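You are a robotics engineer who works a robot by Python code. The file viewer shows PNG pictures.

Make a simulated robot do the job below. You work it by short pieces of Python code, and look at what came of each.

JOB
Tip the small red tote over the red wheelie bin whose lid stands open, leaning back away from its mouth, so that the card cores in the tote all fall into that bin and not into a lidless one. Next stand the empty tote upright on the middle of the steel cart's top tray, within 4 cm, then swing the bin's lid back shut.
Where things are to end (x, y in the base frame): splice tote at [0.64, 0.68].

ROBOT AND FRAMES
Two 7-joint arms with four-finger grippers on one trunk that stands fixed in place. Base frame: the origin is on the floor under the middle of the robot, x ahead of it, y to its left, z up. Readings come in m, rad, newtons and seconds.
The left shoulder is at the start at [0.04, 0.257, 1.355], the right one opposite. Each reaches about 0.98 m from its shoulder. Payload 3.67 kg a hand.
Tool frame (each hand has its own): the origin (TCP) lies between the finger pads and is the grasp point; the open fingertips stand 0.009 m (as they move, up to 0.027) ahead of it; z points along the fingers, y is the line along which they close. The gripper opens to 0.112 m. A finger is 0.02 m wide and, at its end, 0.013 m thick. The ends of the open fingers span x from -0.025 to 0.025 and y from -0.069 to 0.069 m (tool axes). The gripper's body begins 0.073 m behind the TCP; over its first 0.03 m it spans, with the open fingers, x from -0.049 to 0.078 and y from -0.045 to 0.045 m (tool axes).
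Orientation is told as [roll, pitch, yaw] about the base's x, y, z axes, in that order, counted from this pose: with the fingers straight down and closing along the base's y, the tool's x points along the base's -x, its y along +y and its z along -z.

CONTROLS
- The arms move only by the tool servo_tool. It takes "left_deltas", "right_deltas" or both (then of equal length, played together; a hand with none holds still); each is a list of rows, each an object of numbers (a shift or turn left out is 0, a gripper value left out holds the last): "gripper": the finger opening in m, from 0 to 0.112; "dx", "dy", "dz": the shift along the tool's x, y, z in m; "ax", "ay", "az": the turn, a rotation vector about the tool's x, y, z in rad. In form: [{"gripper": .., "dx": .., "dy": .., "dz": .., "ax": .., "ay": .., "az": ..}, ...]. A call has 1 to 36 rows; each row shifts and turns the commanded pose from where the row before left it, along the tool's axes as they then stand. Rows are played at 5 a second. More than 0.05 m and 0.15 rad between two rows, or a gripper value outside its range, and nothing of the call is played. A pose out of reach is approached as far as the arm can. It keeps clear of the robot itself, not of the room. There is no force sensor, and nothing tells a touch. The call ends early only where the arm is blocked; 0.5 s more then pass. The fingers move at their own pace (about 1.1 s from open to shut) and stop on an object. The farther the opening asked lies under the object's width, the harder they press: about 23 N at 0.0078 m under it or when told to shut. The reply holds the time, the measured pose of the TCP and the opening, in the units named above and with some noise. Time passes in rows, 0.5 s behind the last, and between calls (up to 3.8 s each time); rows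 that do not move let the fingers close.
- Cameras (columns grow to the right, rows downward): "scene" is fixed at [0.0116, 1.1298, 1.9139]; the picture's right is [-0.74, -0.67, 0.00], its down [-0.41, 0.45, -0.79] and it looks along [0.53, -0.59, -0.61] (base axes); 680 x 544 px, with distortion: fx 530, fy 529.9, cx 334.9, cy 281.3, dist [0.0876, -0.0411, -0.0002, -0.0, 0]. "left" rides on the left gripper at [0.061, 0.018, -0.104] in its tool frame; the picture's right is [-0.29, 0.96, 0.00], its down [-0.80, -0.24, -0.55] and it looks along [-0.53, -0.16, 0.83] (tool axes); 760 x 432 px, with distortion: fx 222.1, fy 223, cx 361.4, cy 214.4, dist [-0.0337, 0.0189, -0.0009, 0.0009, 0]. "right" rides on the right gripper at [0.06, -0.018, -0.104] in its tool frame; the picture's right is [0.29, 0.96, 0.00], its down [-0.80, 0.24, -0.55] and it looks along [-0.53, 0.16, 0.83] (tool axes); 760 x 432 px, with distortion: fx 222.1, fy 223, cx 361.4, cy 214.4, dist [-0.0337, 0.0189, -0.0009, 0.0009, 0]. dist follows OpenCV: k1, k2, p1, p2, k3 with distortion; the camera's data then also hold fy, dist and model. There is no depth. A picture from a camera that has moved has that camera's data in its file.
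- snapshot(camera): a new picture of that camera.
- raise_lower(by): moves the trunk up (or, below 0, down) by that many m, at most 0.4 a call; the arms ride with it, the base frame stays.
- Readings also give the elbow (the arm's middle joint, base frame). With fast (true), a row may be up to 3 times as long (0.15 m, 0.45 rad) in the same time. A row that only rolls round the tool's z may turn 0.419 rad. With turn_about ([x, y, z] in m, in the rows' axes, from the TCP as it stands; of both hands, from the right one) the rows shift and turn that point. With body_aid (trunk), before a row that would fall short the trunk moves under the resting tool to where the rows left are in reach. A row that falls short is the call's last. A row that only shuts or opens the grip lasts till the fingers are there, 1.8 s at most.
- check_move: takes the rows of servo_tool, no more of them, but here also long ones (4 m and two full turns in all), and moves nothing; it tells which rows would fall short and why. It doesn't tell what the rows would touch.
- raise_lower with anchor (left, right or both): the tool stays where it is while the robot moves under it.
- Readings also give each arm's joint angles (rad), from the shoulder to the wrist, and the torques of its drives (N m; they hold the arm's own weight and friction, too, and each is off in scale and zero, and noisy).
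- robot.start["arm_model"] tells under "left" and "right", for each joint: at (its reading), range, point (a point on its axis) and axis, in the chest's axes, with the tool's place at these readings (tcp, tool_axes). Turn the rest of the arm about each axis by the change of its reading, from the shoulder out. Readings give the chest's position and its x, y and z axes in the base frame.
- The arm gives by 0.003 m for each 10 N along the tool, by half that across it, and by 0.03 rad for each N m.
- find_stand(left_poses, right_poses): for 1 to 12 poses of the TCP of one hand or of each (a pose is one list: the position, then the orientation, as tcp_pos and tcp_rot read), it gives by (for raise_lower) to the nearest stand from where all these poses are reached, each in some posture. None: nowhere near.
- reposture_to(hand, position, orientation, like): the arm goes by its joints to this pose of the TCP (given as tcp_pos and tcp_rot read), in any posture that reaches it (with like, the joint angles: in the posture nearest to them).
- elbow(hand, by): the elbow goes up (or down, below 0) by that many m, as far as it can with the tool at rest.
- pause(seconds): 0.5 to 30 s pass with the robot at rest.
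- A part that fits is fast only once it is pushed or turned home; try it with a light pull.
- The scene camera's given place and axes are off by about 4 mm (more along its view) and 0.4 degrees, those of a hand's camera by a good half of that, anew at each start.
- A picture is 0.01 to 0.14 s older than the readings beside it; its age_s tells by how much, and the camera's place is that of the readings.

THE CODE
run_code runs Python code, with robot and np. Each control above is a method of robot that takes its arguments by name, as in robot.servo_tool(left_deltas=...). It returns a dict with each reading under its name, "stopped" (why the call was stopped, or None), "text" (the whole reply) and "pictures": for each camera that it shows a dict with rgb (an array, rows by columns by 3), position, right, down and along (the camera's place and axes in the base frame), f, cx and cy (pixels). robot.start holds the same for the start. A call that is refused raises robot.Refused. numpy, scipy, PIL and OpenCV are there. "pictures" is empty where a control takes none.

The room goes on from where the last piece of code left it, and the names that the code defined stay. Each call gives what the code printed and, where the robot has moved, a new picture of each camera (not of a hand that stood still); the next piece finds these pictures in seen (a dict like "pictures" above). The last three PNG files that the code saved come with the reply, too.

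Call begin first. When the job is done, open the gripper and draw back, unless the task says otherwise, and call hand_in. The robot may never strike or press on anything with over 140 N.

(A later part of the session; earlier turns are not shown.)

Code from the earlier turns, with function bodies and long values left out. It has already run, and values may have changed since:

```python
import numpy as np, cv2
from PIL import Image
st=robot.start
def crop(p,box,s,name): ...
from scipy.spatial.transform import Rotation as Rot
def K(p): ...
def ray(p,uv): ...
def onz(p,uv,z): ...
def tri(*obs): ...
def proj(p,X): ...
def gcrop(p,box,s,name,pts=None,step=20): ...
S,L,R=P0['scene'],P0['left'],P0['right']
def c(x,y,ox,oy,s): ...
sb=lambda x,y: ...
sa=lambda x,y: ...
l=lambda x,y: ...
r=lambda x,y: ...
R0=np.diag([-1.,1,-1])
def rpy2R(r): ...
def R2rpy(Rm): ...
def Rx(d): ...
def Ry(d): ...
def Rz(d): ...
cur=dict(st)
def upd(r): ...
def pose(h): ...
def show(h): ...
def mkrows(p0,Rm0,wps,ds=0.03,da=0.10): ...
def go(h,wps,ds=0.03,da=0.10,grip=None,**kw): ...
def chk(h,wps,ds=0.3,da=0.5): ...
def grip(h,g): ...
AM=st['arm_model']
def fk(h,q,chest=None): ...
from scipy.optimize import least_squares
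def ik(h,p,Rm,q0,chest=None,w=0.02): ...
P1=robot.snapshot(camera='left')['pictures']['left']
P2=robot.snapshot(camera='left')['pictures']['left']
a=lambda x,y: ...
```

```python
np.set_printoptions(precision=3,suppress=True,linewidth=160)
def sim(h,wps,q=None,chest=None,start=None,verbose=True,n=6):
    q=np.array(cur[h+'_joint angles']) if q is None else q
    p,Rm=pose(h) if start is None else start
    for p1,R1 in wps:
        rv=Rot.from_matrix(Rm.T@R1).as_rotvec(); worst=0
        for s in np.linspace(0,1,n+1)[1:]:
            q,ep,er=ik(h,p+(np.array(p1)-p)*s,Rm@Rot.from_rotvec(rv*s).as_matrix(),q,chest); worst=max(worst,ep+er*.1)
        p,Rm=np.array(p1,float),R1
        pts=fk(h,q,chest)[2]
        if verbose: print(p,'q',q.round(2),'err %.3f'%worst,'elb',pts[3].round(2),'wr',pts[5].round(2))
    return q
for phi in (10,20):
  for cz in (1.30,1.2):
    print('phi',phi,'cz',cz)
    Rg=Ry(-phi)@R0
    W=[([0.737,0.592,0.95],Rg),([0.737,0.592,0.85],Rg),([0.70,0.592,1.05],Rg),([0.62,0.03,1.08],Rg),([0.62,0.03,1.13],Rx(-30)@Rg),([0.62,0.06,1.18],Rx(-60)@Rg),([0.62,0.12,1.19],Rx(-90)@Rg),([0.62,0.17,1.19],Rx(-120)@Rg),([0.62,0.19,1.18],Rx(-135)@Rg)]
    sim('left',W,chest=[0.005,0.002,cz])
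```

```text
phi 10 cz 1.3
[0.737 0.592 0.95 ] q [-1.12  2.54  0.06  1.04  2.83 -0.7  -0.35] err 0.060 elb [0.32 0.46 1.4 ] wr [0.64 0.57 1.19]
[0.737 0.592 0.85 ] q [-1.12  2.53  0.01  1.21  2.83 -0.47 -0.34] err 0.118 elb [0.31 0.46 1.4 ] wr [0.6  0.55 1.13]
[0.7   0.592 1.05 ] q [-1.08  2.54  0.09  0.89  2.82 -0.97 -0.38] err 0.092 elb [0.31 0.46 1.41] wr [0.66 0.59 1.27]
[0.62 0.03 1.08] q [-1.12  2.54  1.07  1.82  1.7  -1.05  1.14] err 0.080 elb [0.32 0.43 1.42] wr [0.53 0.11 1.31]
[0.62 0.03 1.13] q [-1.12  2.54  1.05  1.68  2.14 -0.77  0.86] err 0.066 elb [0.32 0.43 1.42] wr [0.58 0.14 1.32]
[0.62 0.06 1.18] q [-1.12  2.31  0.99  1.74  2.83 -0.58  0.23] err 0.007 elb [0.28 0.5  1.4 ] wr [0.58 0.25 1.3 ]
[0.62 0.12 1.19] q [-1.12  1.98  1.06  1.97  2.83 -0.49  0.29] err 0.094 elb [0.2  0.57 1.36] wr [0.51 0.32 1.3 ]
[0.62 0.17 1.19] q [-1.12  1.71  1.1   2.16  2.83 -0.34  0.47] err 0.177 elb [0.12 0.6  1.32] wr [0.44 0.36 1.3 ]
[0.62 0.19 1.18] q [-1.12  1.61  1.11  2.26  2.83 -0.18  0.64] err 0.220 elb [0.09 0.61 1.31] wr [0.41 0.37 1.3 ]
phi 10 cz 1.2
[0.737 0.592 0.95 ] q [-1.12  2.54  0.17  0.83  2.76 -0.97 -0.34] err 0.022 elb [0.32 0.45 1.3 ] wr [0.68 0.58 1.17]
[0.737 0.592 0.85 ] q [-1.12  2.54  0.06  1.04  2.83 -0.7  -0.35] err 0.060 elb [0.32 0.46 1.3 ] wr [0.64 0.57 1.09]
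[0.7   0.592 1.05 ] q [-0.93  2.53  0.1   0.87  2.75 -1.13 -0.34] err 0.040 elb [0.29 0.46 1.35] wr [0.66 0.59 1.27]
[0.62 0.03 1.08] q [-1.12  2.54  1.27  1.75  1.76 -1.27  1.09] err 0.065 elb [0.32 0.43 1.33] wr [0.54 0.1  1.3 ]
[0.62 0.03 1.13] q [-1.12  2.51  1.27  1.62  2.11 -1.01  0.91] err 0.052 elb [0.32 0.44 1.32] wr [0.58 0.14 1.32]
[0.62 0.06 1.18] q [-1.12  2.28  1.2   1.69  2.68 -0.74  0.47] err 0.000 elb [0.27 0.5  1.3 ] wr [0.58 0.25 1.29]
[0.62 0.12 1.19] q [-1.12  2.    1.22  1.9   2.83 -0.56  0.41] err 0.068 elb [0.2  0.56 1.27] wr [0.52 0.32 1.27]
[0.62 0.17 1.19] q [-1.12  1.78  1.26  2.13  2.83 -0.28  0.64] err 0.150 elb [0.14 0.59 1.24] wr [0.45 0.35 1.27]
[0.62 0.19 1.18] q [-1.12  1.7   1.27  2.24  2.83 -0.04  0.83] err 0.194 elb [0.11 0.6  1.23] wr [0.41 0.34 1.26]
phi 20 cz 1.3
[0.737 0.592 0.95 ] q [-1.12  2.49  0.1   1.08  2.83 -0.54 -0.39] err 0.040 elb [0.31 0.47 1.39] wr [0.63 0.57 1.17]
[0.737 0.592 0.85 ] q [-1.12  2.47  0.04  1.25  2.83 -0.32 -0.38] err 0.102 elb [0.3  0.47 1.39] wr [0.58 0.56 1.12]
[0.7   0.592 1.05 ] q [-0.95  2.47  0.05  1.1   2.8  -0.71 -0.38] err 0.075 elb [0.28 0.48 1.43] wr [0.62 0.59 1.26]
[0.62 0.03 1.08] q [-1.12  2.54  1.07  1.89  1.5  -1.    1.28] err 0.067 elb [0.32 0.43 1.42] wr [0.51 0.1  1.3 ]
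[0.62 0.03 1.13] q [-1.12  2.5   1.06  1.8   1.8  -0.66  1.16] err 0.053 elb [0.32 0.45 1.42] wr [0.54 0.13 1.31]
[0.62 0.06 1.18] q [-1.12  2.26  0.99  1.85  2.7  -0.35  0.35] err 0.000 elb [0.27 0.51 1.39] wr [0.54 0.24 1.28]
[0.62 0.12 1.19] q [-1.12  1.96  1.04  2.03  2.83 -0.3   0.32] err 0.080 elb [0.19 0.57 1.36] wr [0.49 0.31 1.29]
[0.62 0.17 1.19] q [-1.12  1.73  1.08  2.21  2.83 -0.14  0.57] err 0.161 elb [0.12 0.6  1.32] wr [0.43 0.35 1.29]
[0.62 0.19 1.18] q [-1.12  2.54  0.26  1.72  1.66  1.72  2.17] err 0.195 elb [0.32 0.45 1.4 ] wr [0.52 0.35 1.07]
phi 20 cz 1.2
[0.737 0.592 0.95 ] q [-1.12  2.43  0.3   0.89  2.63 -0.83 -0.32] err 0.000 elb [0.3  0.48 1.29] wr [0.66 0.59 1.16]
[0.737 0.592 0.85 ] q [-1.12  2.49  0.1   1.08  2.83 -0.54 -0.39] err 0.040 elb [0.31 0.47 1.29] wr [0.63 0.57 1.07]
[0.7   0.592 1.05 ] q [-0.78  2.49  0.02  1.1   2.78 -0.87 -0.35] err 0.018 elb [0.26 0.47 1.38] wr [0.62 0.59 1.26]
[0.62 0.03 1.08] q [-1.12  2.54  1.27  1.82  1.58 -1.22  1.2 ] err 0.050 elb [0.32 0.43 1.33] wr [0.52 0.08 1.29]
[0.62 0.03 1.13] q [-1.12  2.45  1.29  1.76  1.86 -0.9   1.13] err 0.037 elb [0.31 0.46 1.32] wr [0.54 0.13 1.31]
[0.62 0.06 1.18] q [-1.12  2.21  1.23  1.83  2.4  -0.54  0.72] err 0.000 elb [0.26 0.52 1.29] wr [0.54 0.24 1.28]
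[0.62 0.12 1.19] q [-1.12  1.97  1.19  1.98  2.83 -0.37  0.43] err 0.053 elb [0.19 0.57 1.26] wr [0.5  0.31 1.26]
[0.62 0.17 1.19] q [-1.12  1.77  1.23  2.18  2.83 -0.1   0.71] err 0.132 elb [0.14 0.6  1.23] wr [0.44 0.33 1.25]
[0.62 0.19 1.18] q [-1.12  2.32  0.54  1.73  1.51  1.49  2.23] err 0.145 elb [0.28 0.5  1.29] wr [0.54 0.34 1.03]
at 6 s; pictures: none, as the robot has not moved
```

```python
import time
def fkJ(h,q,chest):
    m=AM[h]; T=np.eye(3); t=np.zeros(3); pts=[];axs=[]
    for i in range(7):
        a=AX[h][i];pt=PT[h][i]
        pts.append(T@pt+t);axs.append(T@a)
        th=q[i]-m['at'][i]; Kx=KX[h][i]
        Ri=np.eye(3)+np.sin(th)*Kx+(1-np.cos(th))*Kx@Kx
        t=t+T@(pt-Ri@pt); T=T@Ri
    p=T@np.array(m['tcp'])+t; pts=np.array(pts);axs=np.array(axs)
    J=np.vstack([np.cross(axs,p-pts).T,axs.T])
    return p+chest,T@np.array(m['tool_axes']).T,pts+chest,J
AX={h:[np.array(a)/np.linalg.norm(a) for a in AM[h]['axis']] for h in AM}
PT={h:np.array(AM[h]['point']) for h in AM}
KX={h:[np.array([[0,-a[2],a[1]],[a[2],0,-a[0]],[-a[1],a[0],0]]) for a in AX[h]] for h in AM}
def ik2(h,p,Rm,q,chest,it=30,k=0.03):
    rg=np.array(AM[h]['range']);mid=rg.mean(1);hw=(rg[:,1]-rg[:,0])/2;q=np.array(q,float)
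    for i in range(it):
        a,b,pts,J=fkJ(h,q,chest)
        e=np.r_[p-a,cv2.Rodrigues(Rm@b.T)[0].ravel()]
        Ji=J.T@np.linalg.inv(J@J.T+2e-4*np.eye(6))
        u=(q-mid)/hw
        dq=Ji@e-(k*(np.eye(7)-Ji@J)@(u**7)*4 if i<it-5 else 0)
        dq*=min(1,0.3/(np.abs(dq).max()+1e-9))
        q=np.clip(q+dq,rg[:,0]+.02,rg[:,1]-.02)
    return q,np.linalg.norm(e[:3])+.2*np.linalg.norm(e[3:]),pts,np.minimum(q-rg[:,0],rg[:,1]-q).min()
def sim2(h,W,q,cz,n=4,verbose=True):
    chest=np.array([0.008,0.003,cz]); p,Rm=np.array(W[0][0],float),W[0][1]
    q,e,pts,mg=ik2(h,p,Rm,q,chest,80); q0=q.copy(); worst=e; mm=mg
    if verbose: print(p,'q',q.round(2),'err %.3f'%e,'elb',pts[3].round(2),'wr',pts[5].round(2))
    elif e>0.01: return q0,e+1,mg
    for p1,R1 in W[1:]:
        rv=Rot.from_matrix(Rm.T@R1).as_rotvec(); w=0
        for s in np.linspace(0,1,n+1)[1:]:
            q,e,pts,mg=ik2(h,p+(np.array(p1)-p)*s,Rm@Rot.from_rotvec(rv*s).as_matrix(),q,chest,10); w=max(w,e); mm=min(mm,mg)
        p,Rm=np.array(p1,float),R1; worst=max(worst,w)
        if verbose: print(p,'q',q.round(2),'err %.3f'%w,'elb',pts[3].round(2),'wr',pts[5].round(2))
    return q0,worst,mm
def search(h,W,cz,N=24):
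    rg=np.array(AM[h]['range']);rng=np.random.default_rng(0);out=[]
    for i in range(N):
        out.append(sim2(h,W,rng.uniform(rg[:,0],rg[:,1])*.9,cz,verbose=False))
    out.sort(key=lambda o:(round(o[1],2),-o[2]));return out
t0=time.time()
for flip in (0,180,-180):
  if flip==-180: break
  for cz in (1.25,1.15):
    Rg=Ry(-18)@Rz(flip)@R0
    W=[([0.737,0.592,0.95],Rg),([0.737,0.592,0.85],Rg),([0.70,0.592,1.05],Rg),([0.62,0.08,1.08],Rg),([0.62,0.06,1.13],Rx(-30)@Rg),([0.62,0.08,1.18],Rx(-60)@Rg),([0.62,0.12,1.19],Rx(-90)@Rg),([0.62,0.17,1.19],Rx(-120)@Rg),([0.62,0.19,1.18],Rx(-135)@Rg)]
    o=search('left',W,cz); print(flip,cz,time.time()-t0)
    for x in o[:3]: print('   ',x)
    sim2('left',W,o[0][0],cz)
```

```text
0 1.25 3.8801515102386475
    (array([ 1.012,  0.779, -0.59 ,  0.825,  0.963, -1.375, -0.191]), np.float64(3.961489509145811e-12), np.float64(0.19386460292769492))
    (array([ 0.991,  0.755, -0.515,  0.825,  0.904, -1.395, -0.206]), np.float64(2.920389780140767e-12), np.float64(0.17130645545293666))
    (array([ 0.936,  0.647, -0.231,  0.825,  0.661, -1.467, -0.279]), np.float64(3.71366605616436e-12), np.float64(0.07938883720761036))
[0.737 0.592 0.95 ] q [ 1.04  0.8  -0.67  0.82  1.03 -1.35 -0.18] err 0.000 elb [0.28 0.5  1.14] wr [0.67 0.59 1.16]
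[0.737 0.592 0.85 ] q [ 0.98  0.71 -0.7   0.64  1.04 -1.17 -0.26] err 0.000 elb [0.29 0.47 1.12] wr [0.67 0.59 1.06]
[0.7   0.592 1.05 ] q [ 1.06  0.97 -0.67  1.09  1.11 -1.53 -0.07] err 0.000 elb [0.25 0.54 1.17] wr [0.63 0.59 1.26]
[0.62 0.08 1.08] q [ 1.21  0.49 -1.05  1.72  1.01 -1.79  1.01] err 0.000 elb [0.35 0.4  1.15] wr [0.55 0.08 1.29]
[0.62 0.06 1.13] q [ 1.14  0.64 -0.89  1.8   1.31 -1.42  1.06] err 0.000 elb [0.32 0.45 1.15] wr [0.55 0.17 1.31]
[0.62 0.08 1.18] q [ 0.9   0.75 -0.64  1.84  1.63 -1.09  0.94] err 0.000 elb [0.27 0.48 1.1 ] wr [0.55 0.26 1.29]
[0.62 0.12 1.19] q [ 0.53  0.67 -0.32  1.81  2.   -0.91  0.63] err 0.000 elb [0.21 0.47 1.02] wr [0.55 0.33 1.19]
[0.62 0.17 1.19] q [ 0.31  0.3  -0.01  1.71  2.23 -1.02  0.42] err 0.000 elb [0.18 0.36 0.94] wr [0.55 0.35 1.08]
[0.62 0.19 1.18] q [ 0.27  0.05  0.15  1.65  2.25 -1.13  0.39] err 0.000 elb [0.17 0.28 0.92] wr [0.55 0.34 1.03]
0 1.15 8.360048294067383
    (array([ 1.144,  0.801, -0.581,  0.871,  0.946, -1.54 , -0.171]), np.float64(9.32305631912192e-13), np.float64(0.15024846137843229))
    (array([ 1.105,  0.751, -0.439,  0.871,  0.828, -1.579, -0.203]), np.float64(1.5284934597476983e-12), np.float64(0.10830096833654546))
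    (array([-1.036,  2.505,  0.17 ,  0.871, -0.378,  0.924,  2.784]), np.float64(0.2752603914863796), np.float64(0.020000000000000018))
[0.737 0.592 0.95 ] q [ 1.21  0.85 -0.76  0.87  1.08 -1.49 -0.14] err 0.000 elb [0.28 0.51 1.09] wr [0.67 0.59 1.16]
[0.737 0.592 0.85 ] q [ 1.08  0.84 -0.8   0.82  1.12 -1.32 -0.16] err 0.000 elb [0.28 0.5  1.05] wr [0.67 0.59 1.06]
[0.7   0.592 1.05 ] q [ 1.32  0.97 -0.81  1.04  1.17 -1.65 -0.07] err 0.000 elb [0.26 0.54 1.12] wr [0.63 0.59 1.26]
[0.62 0.08 1.08] q [ 1.5   0.51 -1.15  1.66  1.25 -1.81  1.04] err 0.000 elb [0.37 0.4  1.14] wr [0.55 0.08 1.29]
[0.62 0.06 1.13] q [ 1.45  0.66 -1.03  1.72  1.52 -1.44  1.1 ] err 0.000 elb [0.34 0.45 1.13] wr [0.55 0.17 1.31]
[0.62 0.08 1.18] q [ 1.22  0.81 -0.8   1.78  1.79 -1.1   1.03] err 0.000 elb [0.3  0.5  1.08] wr [0.55 0.26 1.29]
[0.62 0.12 1.19] q [ 0.79  0.8  -0.47  1.82  2.11 -0.83  0.78] err 0.000 elb [0.25 0.5  0.99] wr [0.55 0.33 1.19]
[0.62 0.17 1.19] q [ 0.45  0.44 -0.08  1.79  2.26 -0.86  0.58] err 0.000 elb [0.21 0.41 0.88] wr [0.55 0.35 1.08]
[0.62 0.19 1.18] q [ 0.37  0.13  0.09  1.77  2.23 -0.95  0.56] err 0.000 elb [0.2  0.31 0.84] wr [0.55 0.34 1.03]
180 1.25 13.159301280975342
    (array([ 1.515,  0.92 , -1.762,  0.824, -1.396,  1.066, -0.119]), np.float64(1.934818706401475e-12), np.float64(0.5799891930495609))
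    (array([ 1.489,  0.923, -1.707,  0.824, -1.432,  1.08 , -0.116]), np.float64(1.5482674570069349e-12), np.float64(0.5686181428255146))
    (array([ 1.379,  0.924, -1.478,  0.824, -1.579,  1.139, -0.112]), np.float64(4.912135895400447e-12), np.float64(0.5114936837945341))
[0.737 0.592 0.95 ] q [ 1.42  0.93 -1.57  0.82 -1.52  1.12 -0.11] err 0.000 elb [0.28 0.52 1.22] wr [0.67 0.59 1.16]
[0.737 0.592 0.85 ] q [ 1.26  0.81 -1.53  0.64 -1.48  0.98 -0.21] err 0.000 elb [0.3  0.49 1.17] wr [0.67 0.59 1.06]
[0.7   0.592 1.05 ] q [ 1.55  1.1  -1.51  1.09 -1.59  1.29 -0.01] err 0.000 elb [0.23 0.56 1.25] wr [0.63 0.59 1.26]
[0.62 0.08 1.08] q [ 1.64  0.59 -1.57  1.72 -1.79  1.47  1.14] err 0.000 elb [0.35 0.43 1.28] wr [0.55 0.08 1.29]
[0.62 0.06 1.13] q [ 1.53  0.78 -1.39  1.8  -1.57  1.13  1.1 ] err 0.000 elb [0.32 0.48 1.25] wr [0.55 0.17 1.31]
[0.62 0.08 1.18] q [ 1.3   0.96 -1.17  1.84 -1.19  0.8   0.86] err 0.000 elb [0.26 0.53 1.21] wr [0.55 0.26 1.29]
[0.62 0.12 1.19] q [ 0.84  1.   -0.82  1.81 -0.58  0.64  0.31] err 0.000 elb [0.22 0.54 1.13] wr [0.55 0.33 1.19]
[0.62 0.17 1.19] q [ 0.44  0.78 -0.47  1.71 -0.16  0.79 -0.06] err 0.000 elb [0.18 0.5  1.03] wr [0.55 0.35 1.08]
[0.62 0.19 1.18] q [ 0.34  0.63 -0.37  1.64 -0.04  0.89 -0.15] err 0.000 elb [0.17 0.46 0.99] wr [0.55 0.34 1.03]
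180 1.15 17.883302211761475
    (array([ 1.466,  0.947, -1.34 ,  0.87 , -1.683,  1.332, -0.091]), np.float64(5.675411887768312e-14), np.float64(0.39265712121970964))
    (array([ 1.315,  0.909, -1.023,  0.87 , -1.881,  1.417, -0.109]), np.float64(1.246802206158506e-13), np.float64(0.3088895792651669))
    (array([ 1.236,  0.872, -0.838,  0.87 , -2.005,  1.468, -0.129]), np.float64(3.502258669943895e-13), np.float64(0.2662763382030757))
[0.737 0.592 0.95 ] q [ 1.5   0.95 -1.41  0.87 -1.64  1.31 -0.09] err 0.000 elb [0.27 0.53 1.14] wr [0.67 0.59 1.16]
[0.737 0.592 0.85 ] q [ 1.36  0.92 -1.43  0.82 -1.61  1.15 -0.11] err 0.000 elb [0.28 0.52 1.11] wr [0.67 0.59 1.06]
[0.7   0.592 1.05 ] q [ 1.65  1.06 -1.41  1.04 -1.65  1.48 -0.03] err 0.000 elb [0.24 0.55 1.17] wr [0.63 0.59 1.26]
[0.62 0.08 1.08] q [ 1.77  0.57 -1.5   1.66 -1.66  1.59  1.09] err 0.000 elb [0.35 0.42 1.22] wr [0.55 0.08 1.29]
[0.62 0.06 1.13] q [ 1.69  0.74 -1.34  1.72 -1.44  1.26  1.1 ] err 0.000 elb [0.32 0.47 1.19] wr [0.55 0.17 1.31]
[0.62 0.08 1.18] q [ 1.47  0.92 -1.14  1.78 -1.15  0.93  0.96] err 0.000 elb [0.28 0.52 1.14] wr [0.55 0.26 1.29]
[0.62 0.12 1.19] q [ 1.05  1.01 -0.84  1.82 -0.65  0.66  0.55] err 0.000 elb [0.23 0.54 1.07] wr [0.55 0.33 1.19]
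[0.62 0.17 1.19] q [ 0.58  0.83 -0.44  1.79 -0.21  0.67  0.14] err 0.000 elb [0.2  0.51 0.96] wr [0.55 0.35 1.08]
[0.62 0.19 1.18] q [ 0.43  0.65 -0.31  1.77 -0.09  0.72  0.02] err 0.000 elb [0.19 0.46 0.91] wr [0.55 0.34 1.03]
at 6 s; pictures: none, as the robot has not moved
```

```python
go('left',[([0.52,0.58,1.35],R0)])
Rg=Ry(-18)@Rz(180)@R0
ch=np.array(cur['chest position'])
qt,e,pts,mg=ik2('left',np.array([0.60,0.58,1.35]),Rg,[1.55,1.1,-1.5,1.1,-1.6,1.3,0],ch,60);print(qt,e,mg,R2rpy(Rg))
q0=np.array(cur['left_joint angles'])
for s in np.linspace(0,1,11):
    a_,b_,pts,_=fkJ('left',q0+(qt-q0)*s,ch);print(round(s,1),a_,'wr',pts[5],'elb',pts[3])
```

```text
left p [0.5211, 0.5838, 1.3512] rpy [-0.1 -0.1 -0.1] gap 0.1121 
  q [-0.276, 2.077, 0.34, 1.405, 2.047, -1.667, 0.014] tau [15.8, 17.95, 11.64, -4.47, 0.12, 0.07, -0.02] elbow [0.117, 0.5593, 1.5231] chest [0.0046, 0.0022, 1.3559]
[ 1.925  1.283 -1.527  1.376 -1.574  1.657  0.094] 5.78275944600711e-15 0.3499834631234797 [0.    0.314 3.142]
0.0 [0.516 0.582 1.357] wr [0.514 0.582 1.579] elb [0.118 0.559 1.522]
0.1 [0.545 0.711 1.385] wr [0.468 0.641 1.58 ] elb [0.08  0.575 1.506]
0.2 [0.559 0.811 1.434] wr [0.431 0.687 1.566] elb [0.052 0.588 1.48 ]
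0.3 [0.569 0.86  1.488] wr [0.408 0.718 1.542] elb [0.037 0.598 1.449]
0.4 [0.589 0.85  1.529] wr [0.402 0.734 1.514] elb [0.034 0.605 1.418]
0.5 [0.619 0.789 1.543] wr [0.411 0.735 1.489] elb [0.044 0.609 1.391]
0.6 [0.647 0.695 1.524] wr [0.433 0.722 1.475] elb [0.062 0.609 1.371]
0.7 [0.662 0.601 1.473] wr [0.462 0.697 1.475] elb [0.088 0.607 1.362]
0.8 [0.657 0.542 1.407] wr [0.491 0.662 1.49 ] elb [0.116 0.602 1.364]
0.9 [0.636 0.537 1.354] wr [0.516 0.622 1.52 ] elb [0.142 0.595 1.379]
1.0 [0.6  0.58 1.35] wr [0.532 0.58  1.561] elb [0.162 0.585 1.405]
at 9 s; pictures: scene, left
```

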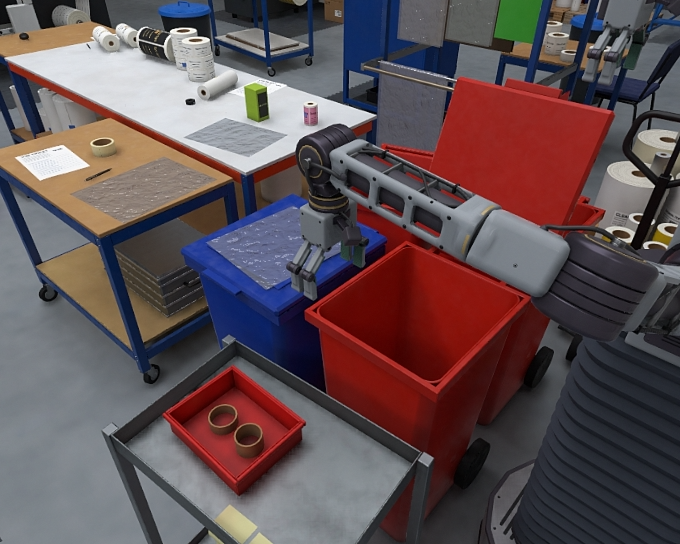

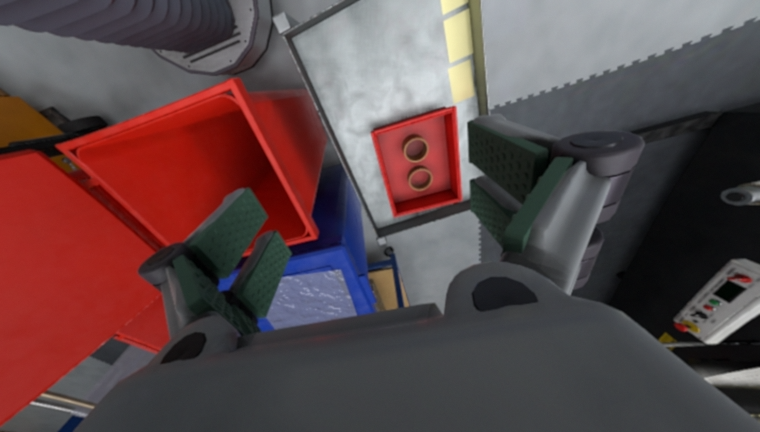

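```python
try:
    r=upd(robot.reposture_to(hand='left',position=[0.60,0.58,1.35],orientation=[float(x) for x in R2rpy(Rg)],like=[float(x) for x in qt]));print(r['text'])
except robot.Refused as e: print('refused',e)
```

```text
time: 19.9
left_tcp_pos: [0.6003, 0.5805, 1.3487]
left_tcp_rot: [0.003, 0.308, 3.137]
left_finger_gap: 0.1121
left_joint angles: [1.908, 1.283, -1.475, 1.381, -1.585, 1.688, 0.094]
left_joint torques: [18.17, -6.0, 12.84, 0.72, 0.07, -0.48, -0.05]
left_elbow: [0.1639, 0.5839, 1.3995]
right_tcp_pos: [0.3508, -0.04, 1.5853]
right_tcp_rot: [-0.001, 0.003, -0.002]
right_finger_gap: 0.1119
right_joint angles: [2.466, 0.445, -1.459, 1.529, -0.707, 2.016, -1.798]
right_joint torques: [14.81, -0.15, 6.55, -6.71, 0.1, 0.03, 0.07]
right_elbow: [0.2451, -0.3781, 1.6144]
trunk travel left (down, up): [-0.475, 0.039]
chest position: [0.0062, 0.0022, 1.3512]
chest axes: [[1.0, 0.0, -0.0039], [0.0, 1.0, -0.0019], [0.0039, 0.0019, 1.0]]
at 20 s; pictures: scene, left
```

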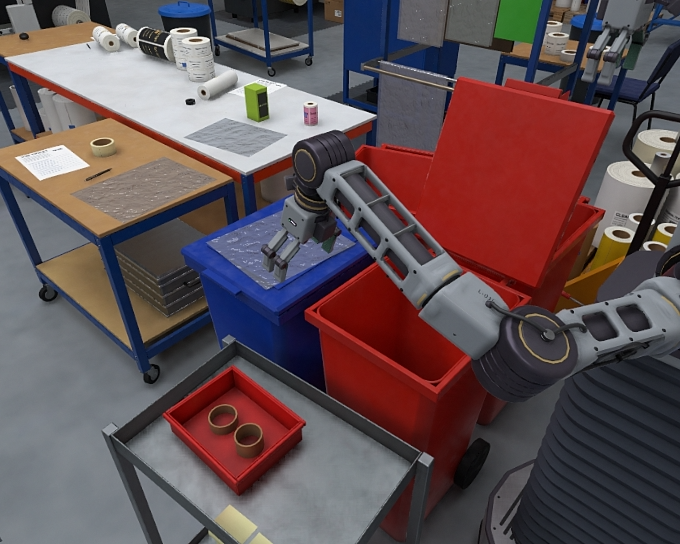

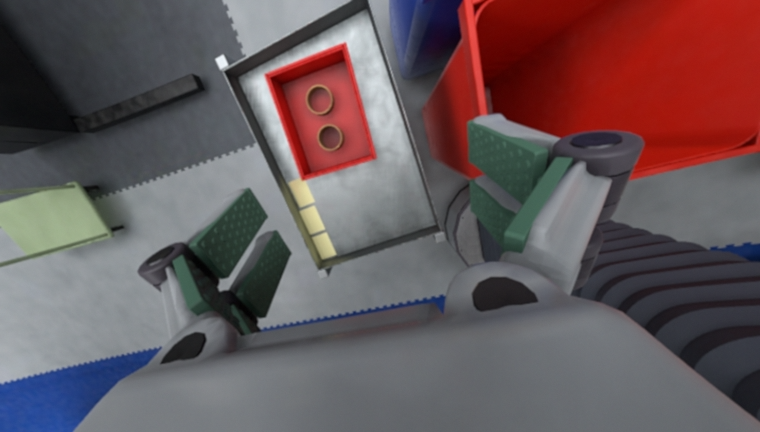

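```python
r=upd(robot.raise_lower(by=-0.10)); show('left')
go('left',[([0.72,0.592,1.06],Rg)],grip=0.06)
P3=robot.snapshot(camera='left')['pictures']['left']
go('left',[([0.737,0.592,0.94],Rg)],ds=0.02)
P4=robot.snapshot(camera='left')['pictures']['left']
S4=robot.snapshot(camera='scene')['pictures']['scene']
rim=np.array([[0.600,0.585,0.876],[0.600,0.794,0.876],[0.875,0.585,0.876],[0.875,0.794,0.876],[0.737,0.585,0.876]])
gcrop(P3,(160,0,560,300),3,'a.png',rim); gcrop(P4,(100,0,560,300),3,'b.png',rim); gcrop(S4,(150,280,370,500),5,'c.png',rim)
W=[([0.737,0.592,0.85],Rg),([0.70,0.592,1.05],Rg),([0.62,0.08,1.08],Rg),([0.62,0.06,1.13],Rx(-30)@Rg),([0.62,0.08,1.18],Rx(-60)@Rg),([0.62,0.12,1.19],Rx(-90)@Rg),([0.62,0.17,1.19],Rx(-120)@Rg),([0.62,0.19,1.18],Rx(-135)@Rg)]
chk('left',W);
```

```text
left p [0.6007, 0.5807, 1.2503] rpy [  0.2  17.9 179.9] gap 0.1121 
  q [1.887, 1.288, -1.457, 1.388, -1.59, 1.684, 0.096] tau [18.06, -4.98, 12.43, 1.1, 0.14, -0.62, 0.02] elbow [0.1609, 0.584, 1.2978] chest [0.0039, 0.0017, 1.2551]
left p [0.7215, 0.5917, 1.0611] rpy [  -0.1   18.  -179.8] gap 0.0602 
  q [1.573, 1.03, -1.517, 0.995, -1.595, 1.299, -0.033] tau [24.8, 0.43, 11.76, 0.74, 0.24, -0.59, -0.05] elbow [0.2478, 0.5425, 1.2573] chest [0.0059, 0.0024, 1.2558]
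left p [0.7359, 0.5901, 0.9382] rpy [ -0.1  18.  179.9] gap 0.0602 
  q [1.381, 0.929, -1.515, 0.833, -1.557, 1.105, -0.11] tau [24.94, 3.77, 10.23, 0.9, 0.18, -0.67, 0.03] elbow [0.274, 0.5197, 1.2105] chest [0.0067, 0.0028, 1.2556]
13 every row is in reach
at 26 s; pictures: scene, right, left, a.png, b.png, c.png
```

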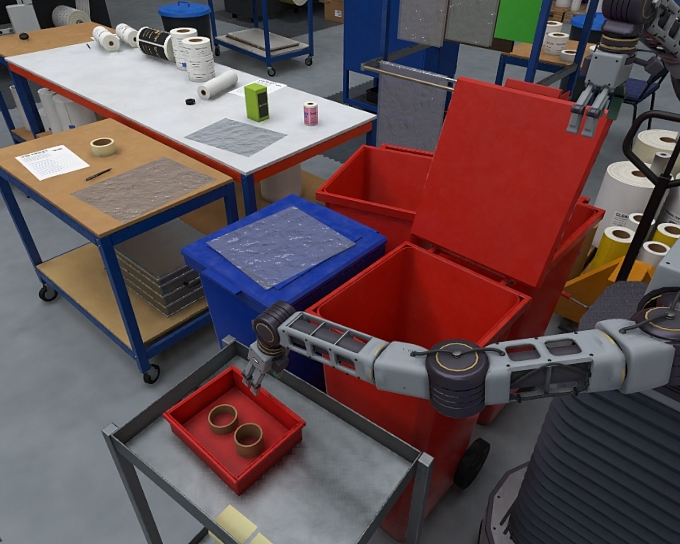

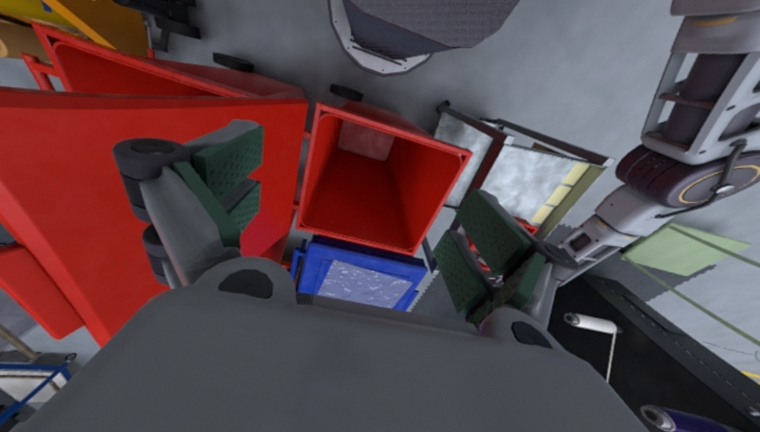

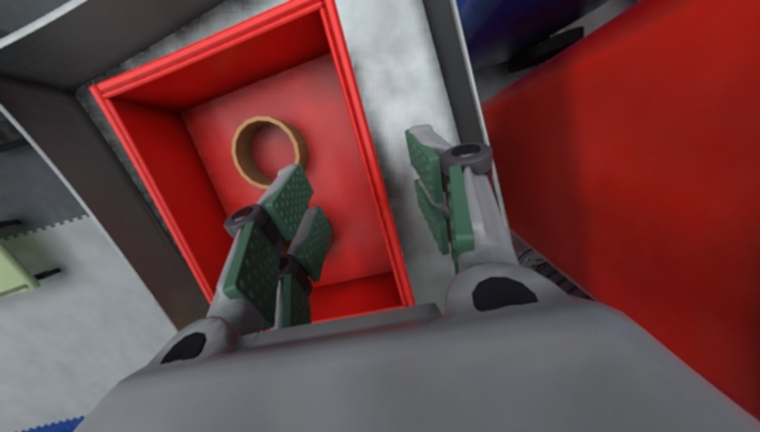

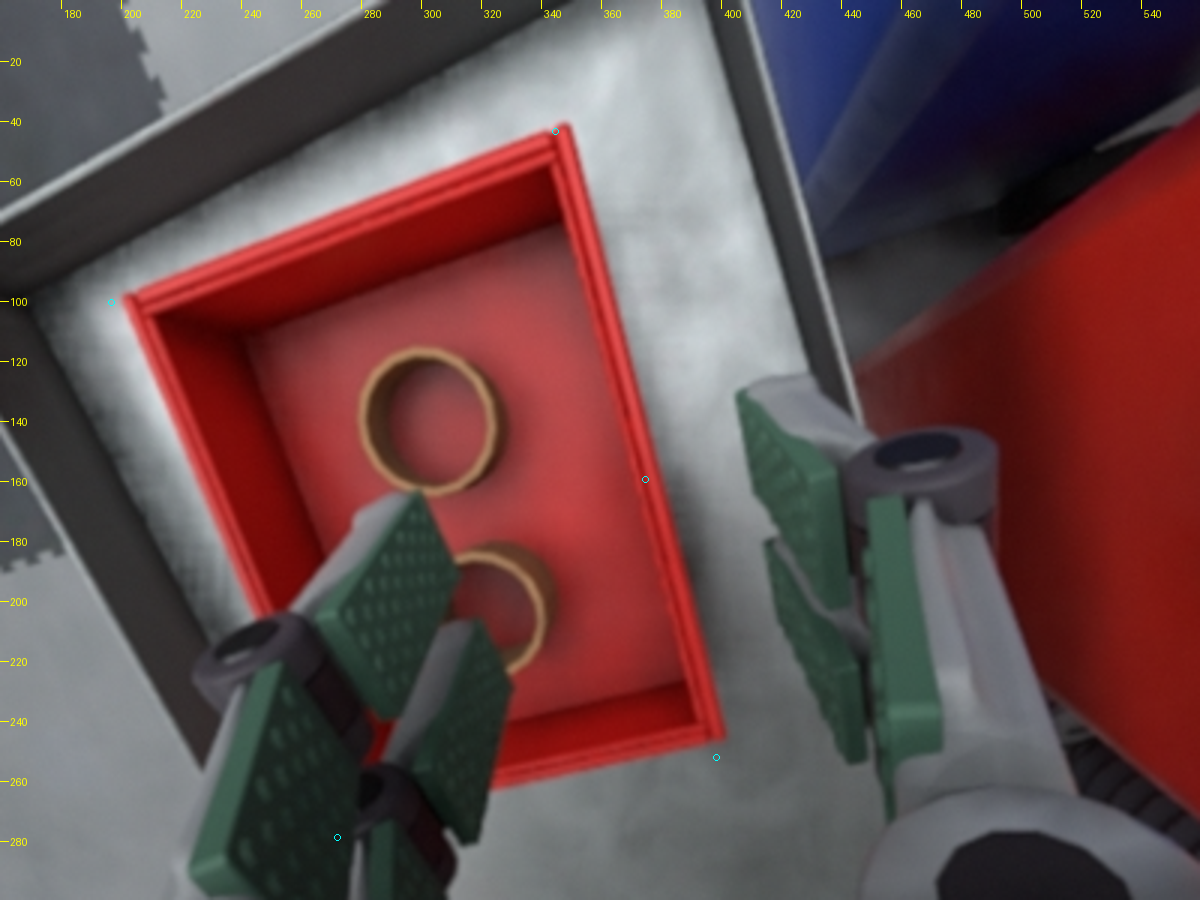

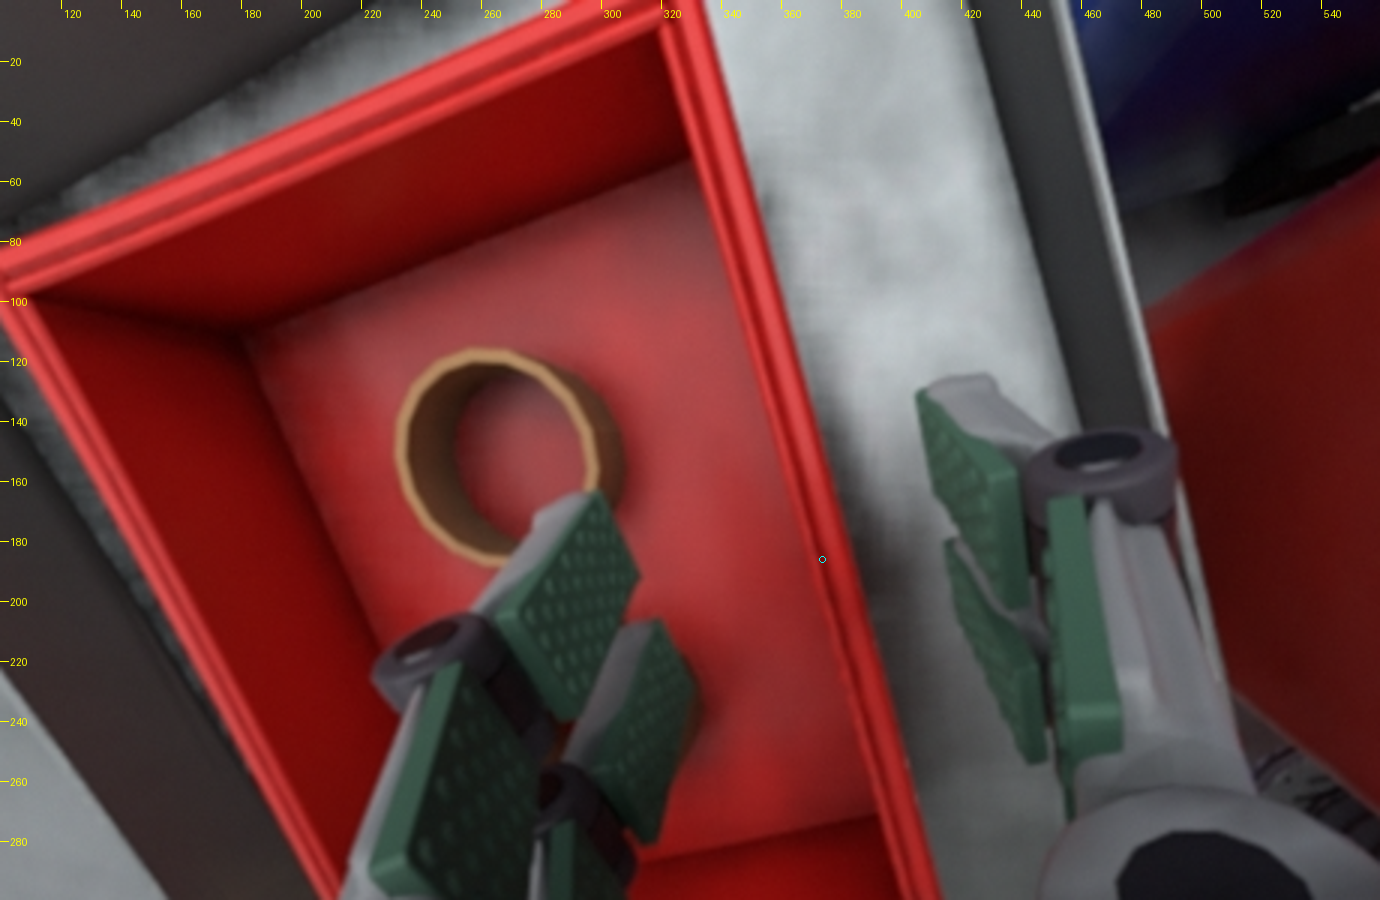

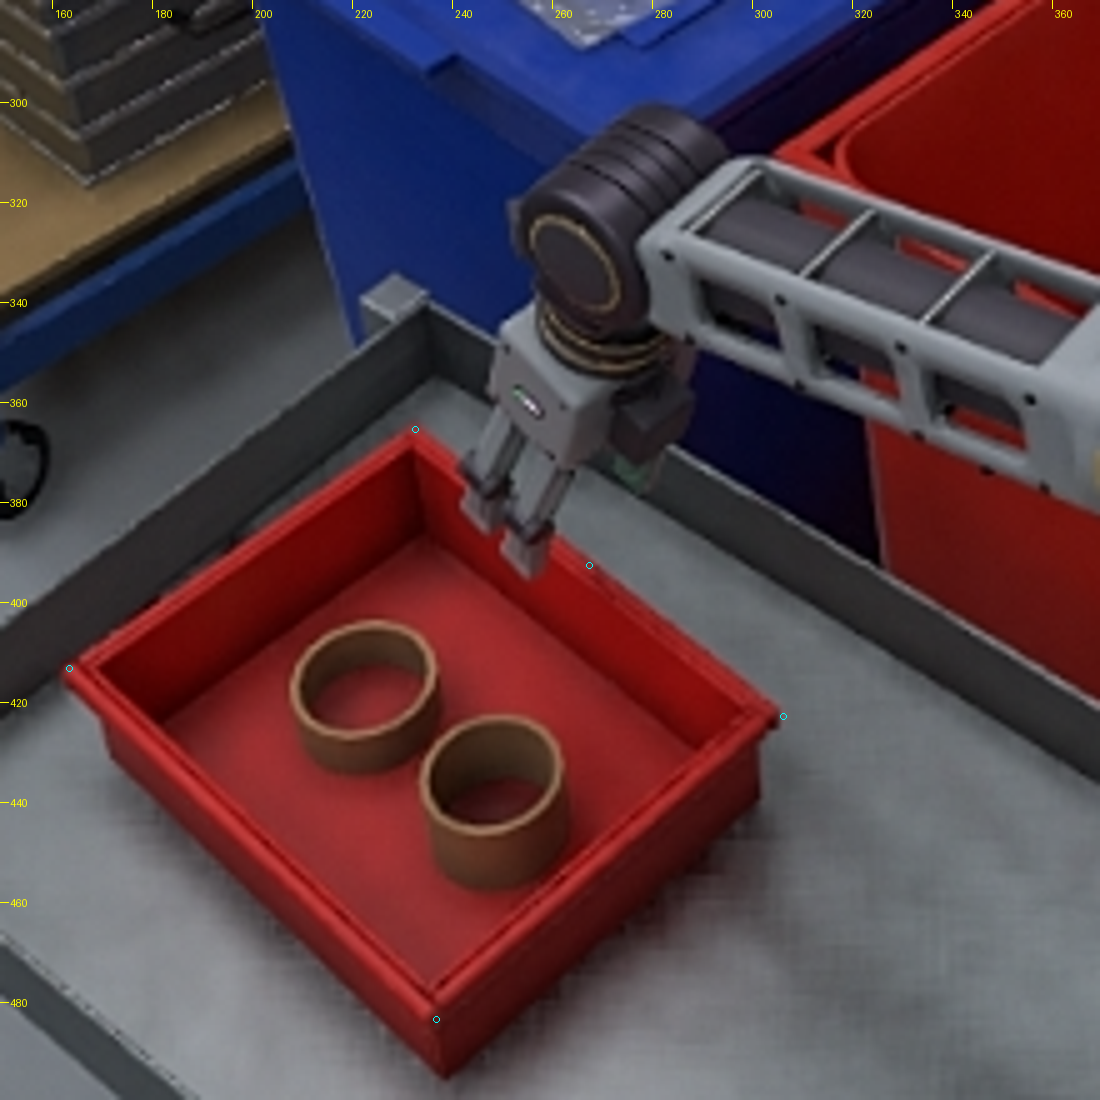

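```python
a3=lambda x,y:c(x,y,160,0,3); a4=lambda x,y:c(x,y,100,0,3)
print('nr',tri((P2,a(415,592)),(P3,a3(726,739)),(P1,a(486,532))))
print('fr',tri((P2,a(588,1102)),(P3,a3(570,123)),(P1,a(600,925))))
print('fl',tri((P2,a(1027,1008)),(P3,a3(122,297)),(P1,a(921,851))))
print('floor fl',tri((P2,a(942,917)),(P3,a3(243,335)),(P4,a4(240,336))))
print('floor nr',tri((P3,a3(682,683)),(P4,a4(872,815))))
print('inner fr',tri((P3,a3(552,162)),(P4,a4(660,28))))
for z in(0.87,0.876):
  print([onz(P4,a4(*u),z) for u in [(706,0),(853,560),(944,899),(660,28),(806,560),(900,899)]])
```

```text
nr (array([0.603, 0.581, 0.863]), [0.001, 0.0029, 0.0023])
fr (array([0.881, 0.581, 0.864]), [0.0013, 0.0022, 0.0028])
fl (array([0.884, 0.803, 0.859]), [0.0014, 0.0022, 0.001])
floor fl (array([0.871, 0.787, 0.796]), [0.0016, 0.0022, 0.0006])
floor nr (array([0.617, 0.598, 0.804]), [0.0012, 0.0012])
inner fr (array([0.869, 0.59 , 0.868]), [0.0003, 0.0003])
[array([0.869, 0.577, 0.87 ]), array([0.734, 0.577, 0.87 ]), array([0.62 , 0.577, 0.87 ]), array([0.868, 0.589, 0.87 ]), array([0.737, 0.59 , 0.87 ]), array([0.623, 0.59 , 0.87 ])]
[array([0.866, 0.577, 0.876]), array([0.735, 0.577, 0.876]), array([0.625, 0.577, 0.876]), array([0.864, 0.589, 0.876]), array([0.738, 0.589, 0.876]), array([0.628, 0.59 , 0.876])]
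at 26 s; pictures: none, as the robot has not moved
```

```python
grip('left',0.008)
P5=robot.snapshot(camera='left')['pictures']['left']
p,Rm=pose('left')
pts=[p+Rm@np.array([0.025,y,z]) for y in(-0.004,0.004) for z in (0.027,0.017,0.007,-0.003,-0.013,-0.023,-0.033)]
gcrop(P5,(240,100,520,340),5,'a.png',pts)
S5=robot.snapshot(camera='scene')['pictures']['scene']
gcrop(S5,(220,320,310,410),10,'b.png')
```

```text
left p [0.736, 0.5902, 0.9384] rpy [  0.1  17.9 179.7] gap 0.0073 
  q [1.381, 0.925, -1.515, 0.827, -1.555, 1.108, -0.113] tau [25.37, 3.09, 10.52, 0.25, 0.23, -0.54, -0.04] elbow [0.274, 0.5197, 1.2105] chest [0.0067, 0.0028, 1.2556]
at 27 s; pictures: scene, left, a.png, b.png
```

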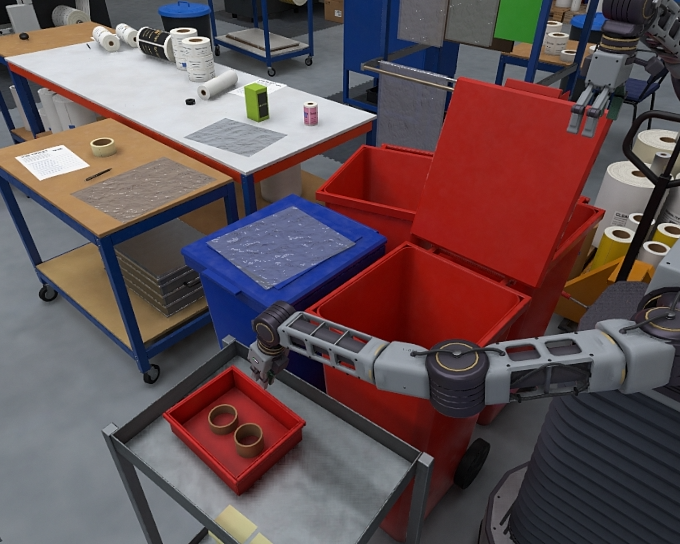

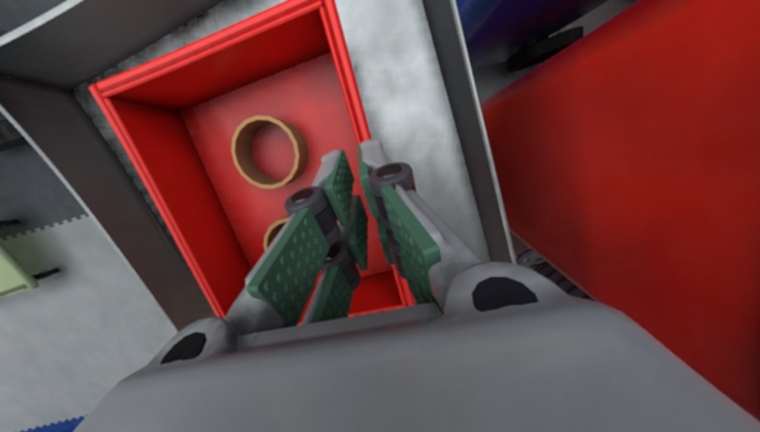

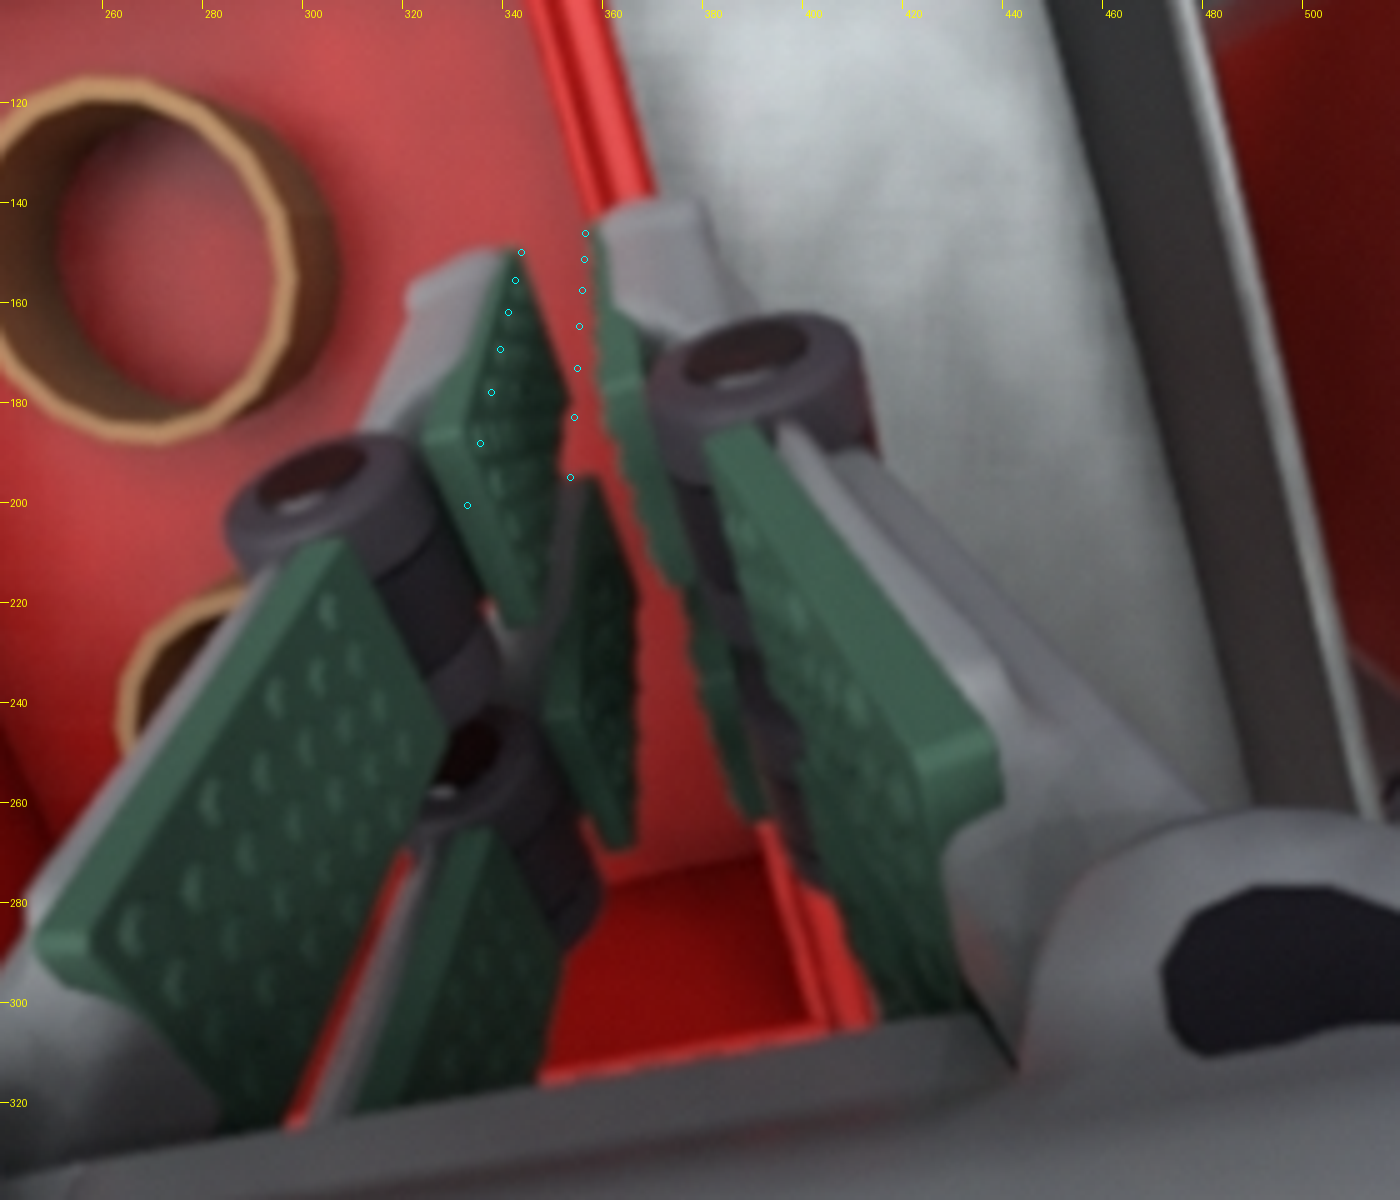

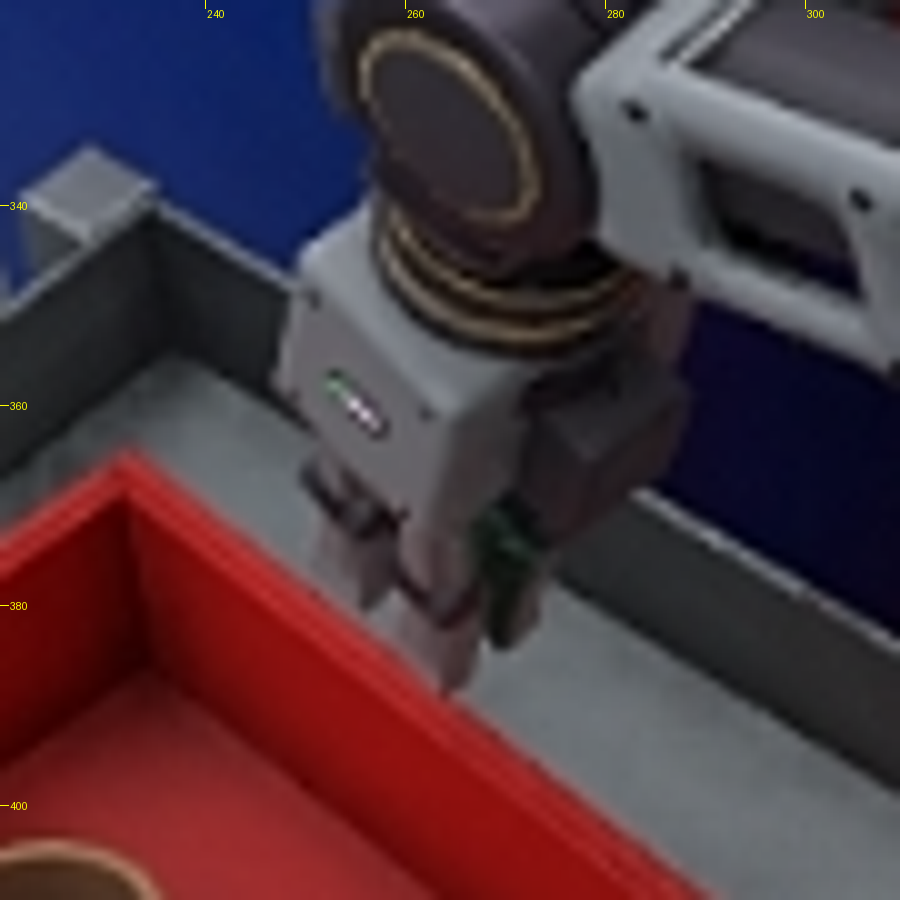

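```python
grip('left',0.05)
go('left',[([0.739,0.585,0.90],Rg),([0.739,0.585,0.855],Rg)],ds=0.012)
```

```text
left p [0.7358, 0.5905, 0.9379] rpy [ -0.1  18.  179.8] gap 0.0501 
  q [1.379, 0.929, -1.515, 0.833, -1.557, 1.103, -0.112] tau [25.25, 3.41, 10.19, 0.3, 0.19, -0.56, -0.01] elbow [0.2732, 0.5188, 1.2121] chest [0.0068, 0.0028, 1.2556]
left p [0.7403, 0.5875, 0.8537] rpy [   0.1   17.9 -179.7] gap 0.0501 
  q [1.255, 0.813, -1.497, 0.653, -1.515, 0.991, -0.19] tau [26.41, 5.64, 7.76, -0.25, 0.32, -0.61, -0.04] elbow [0.2933, 0.4892, 1.1762] chest [0.0071, 0.0027, 1.2556]
at 29 s; pictures: scene, left
```

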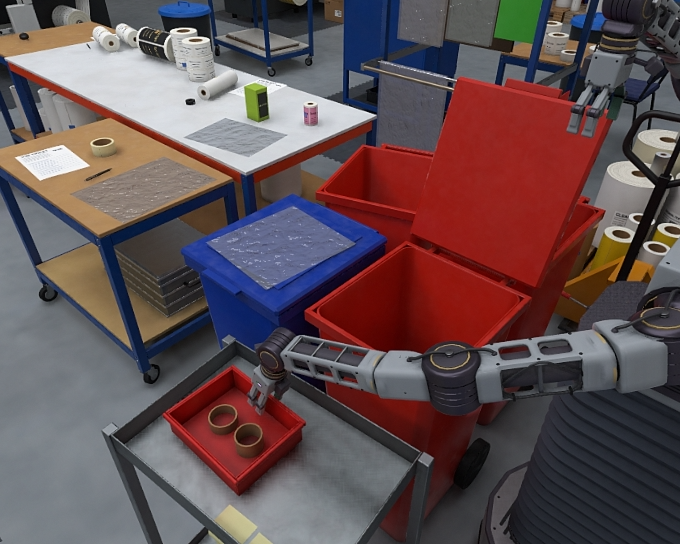

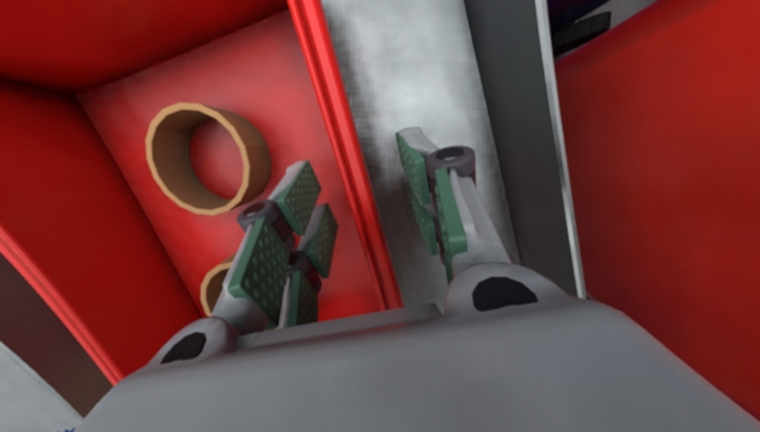

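```python
upd(robot.servo_tool(left_deltas=[{'gripper':0.03},{'gripper':0.018}]))
grip('left',0.0)
P6=robot.snapshot(camera='left')['pictures']['left']
pg,Rgm=pose('left')
go('left',[(pg+[0,0,0.04],Rg)],ds=0.008)
P7=robot.snapshot(camera='left')['pictures']['left']
S7=robot.snapshot(camera='scene')['pictures']['scene']
Image.fromarray(P6['rgb']).save('a.png'); gcrop(S7,(150,280,370,500),5,'c.png')
```

```text
left p [0.7405, 0.588, 0.8545] rpy [ -0.6  18.  179.9] gap 0.0118 
  q [1.257, 0.819, -1.504, 0.665, -1.527, 0.983, -0.18] tau [25.99, 6.22, 8.39, -0.08, 0.65, -0.35, 0.11] elbow [0.2929, 0.489, 1.1766] chest [0.0068, 0.0025, 1.2556]
left p [0.7376, 0.5876, 0.895] rpy [   0.7   17.9 -179.6] gap 0.0118 
  q [1.339, 0.88, -1.557, 0.756, -1.494, 1.037, -0.145] tau [27.86, 4.04, 10.59, -0.57, 0.01, -0.84, -0.07] elbow [0.2832, 0.5059, 1.1972] chest [0.0078, 0.0026, 1.2537]
at 33 s; pictures: scene, left, a.png, c.png
```

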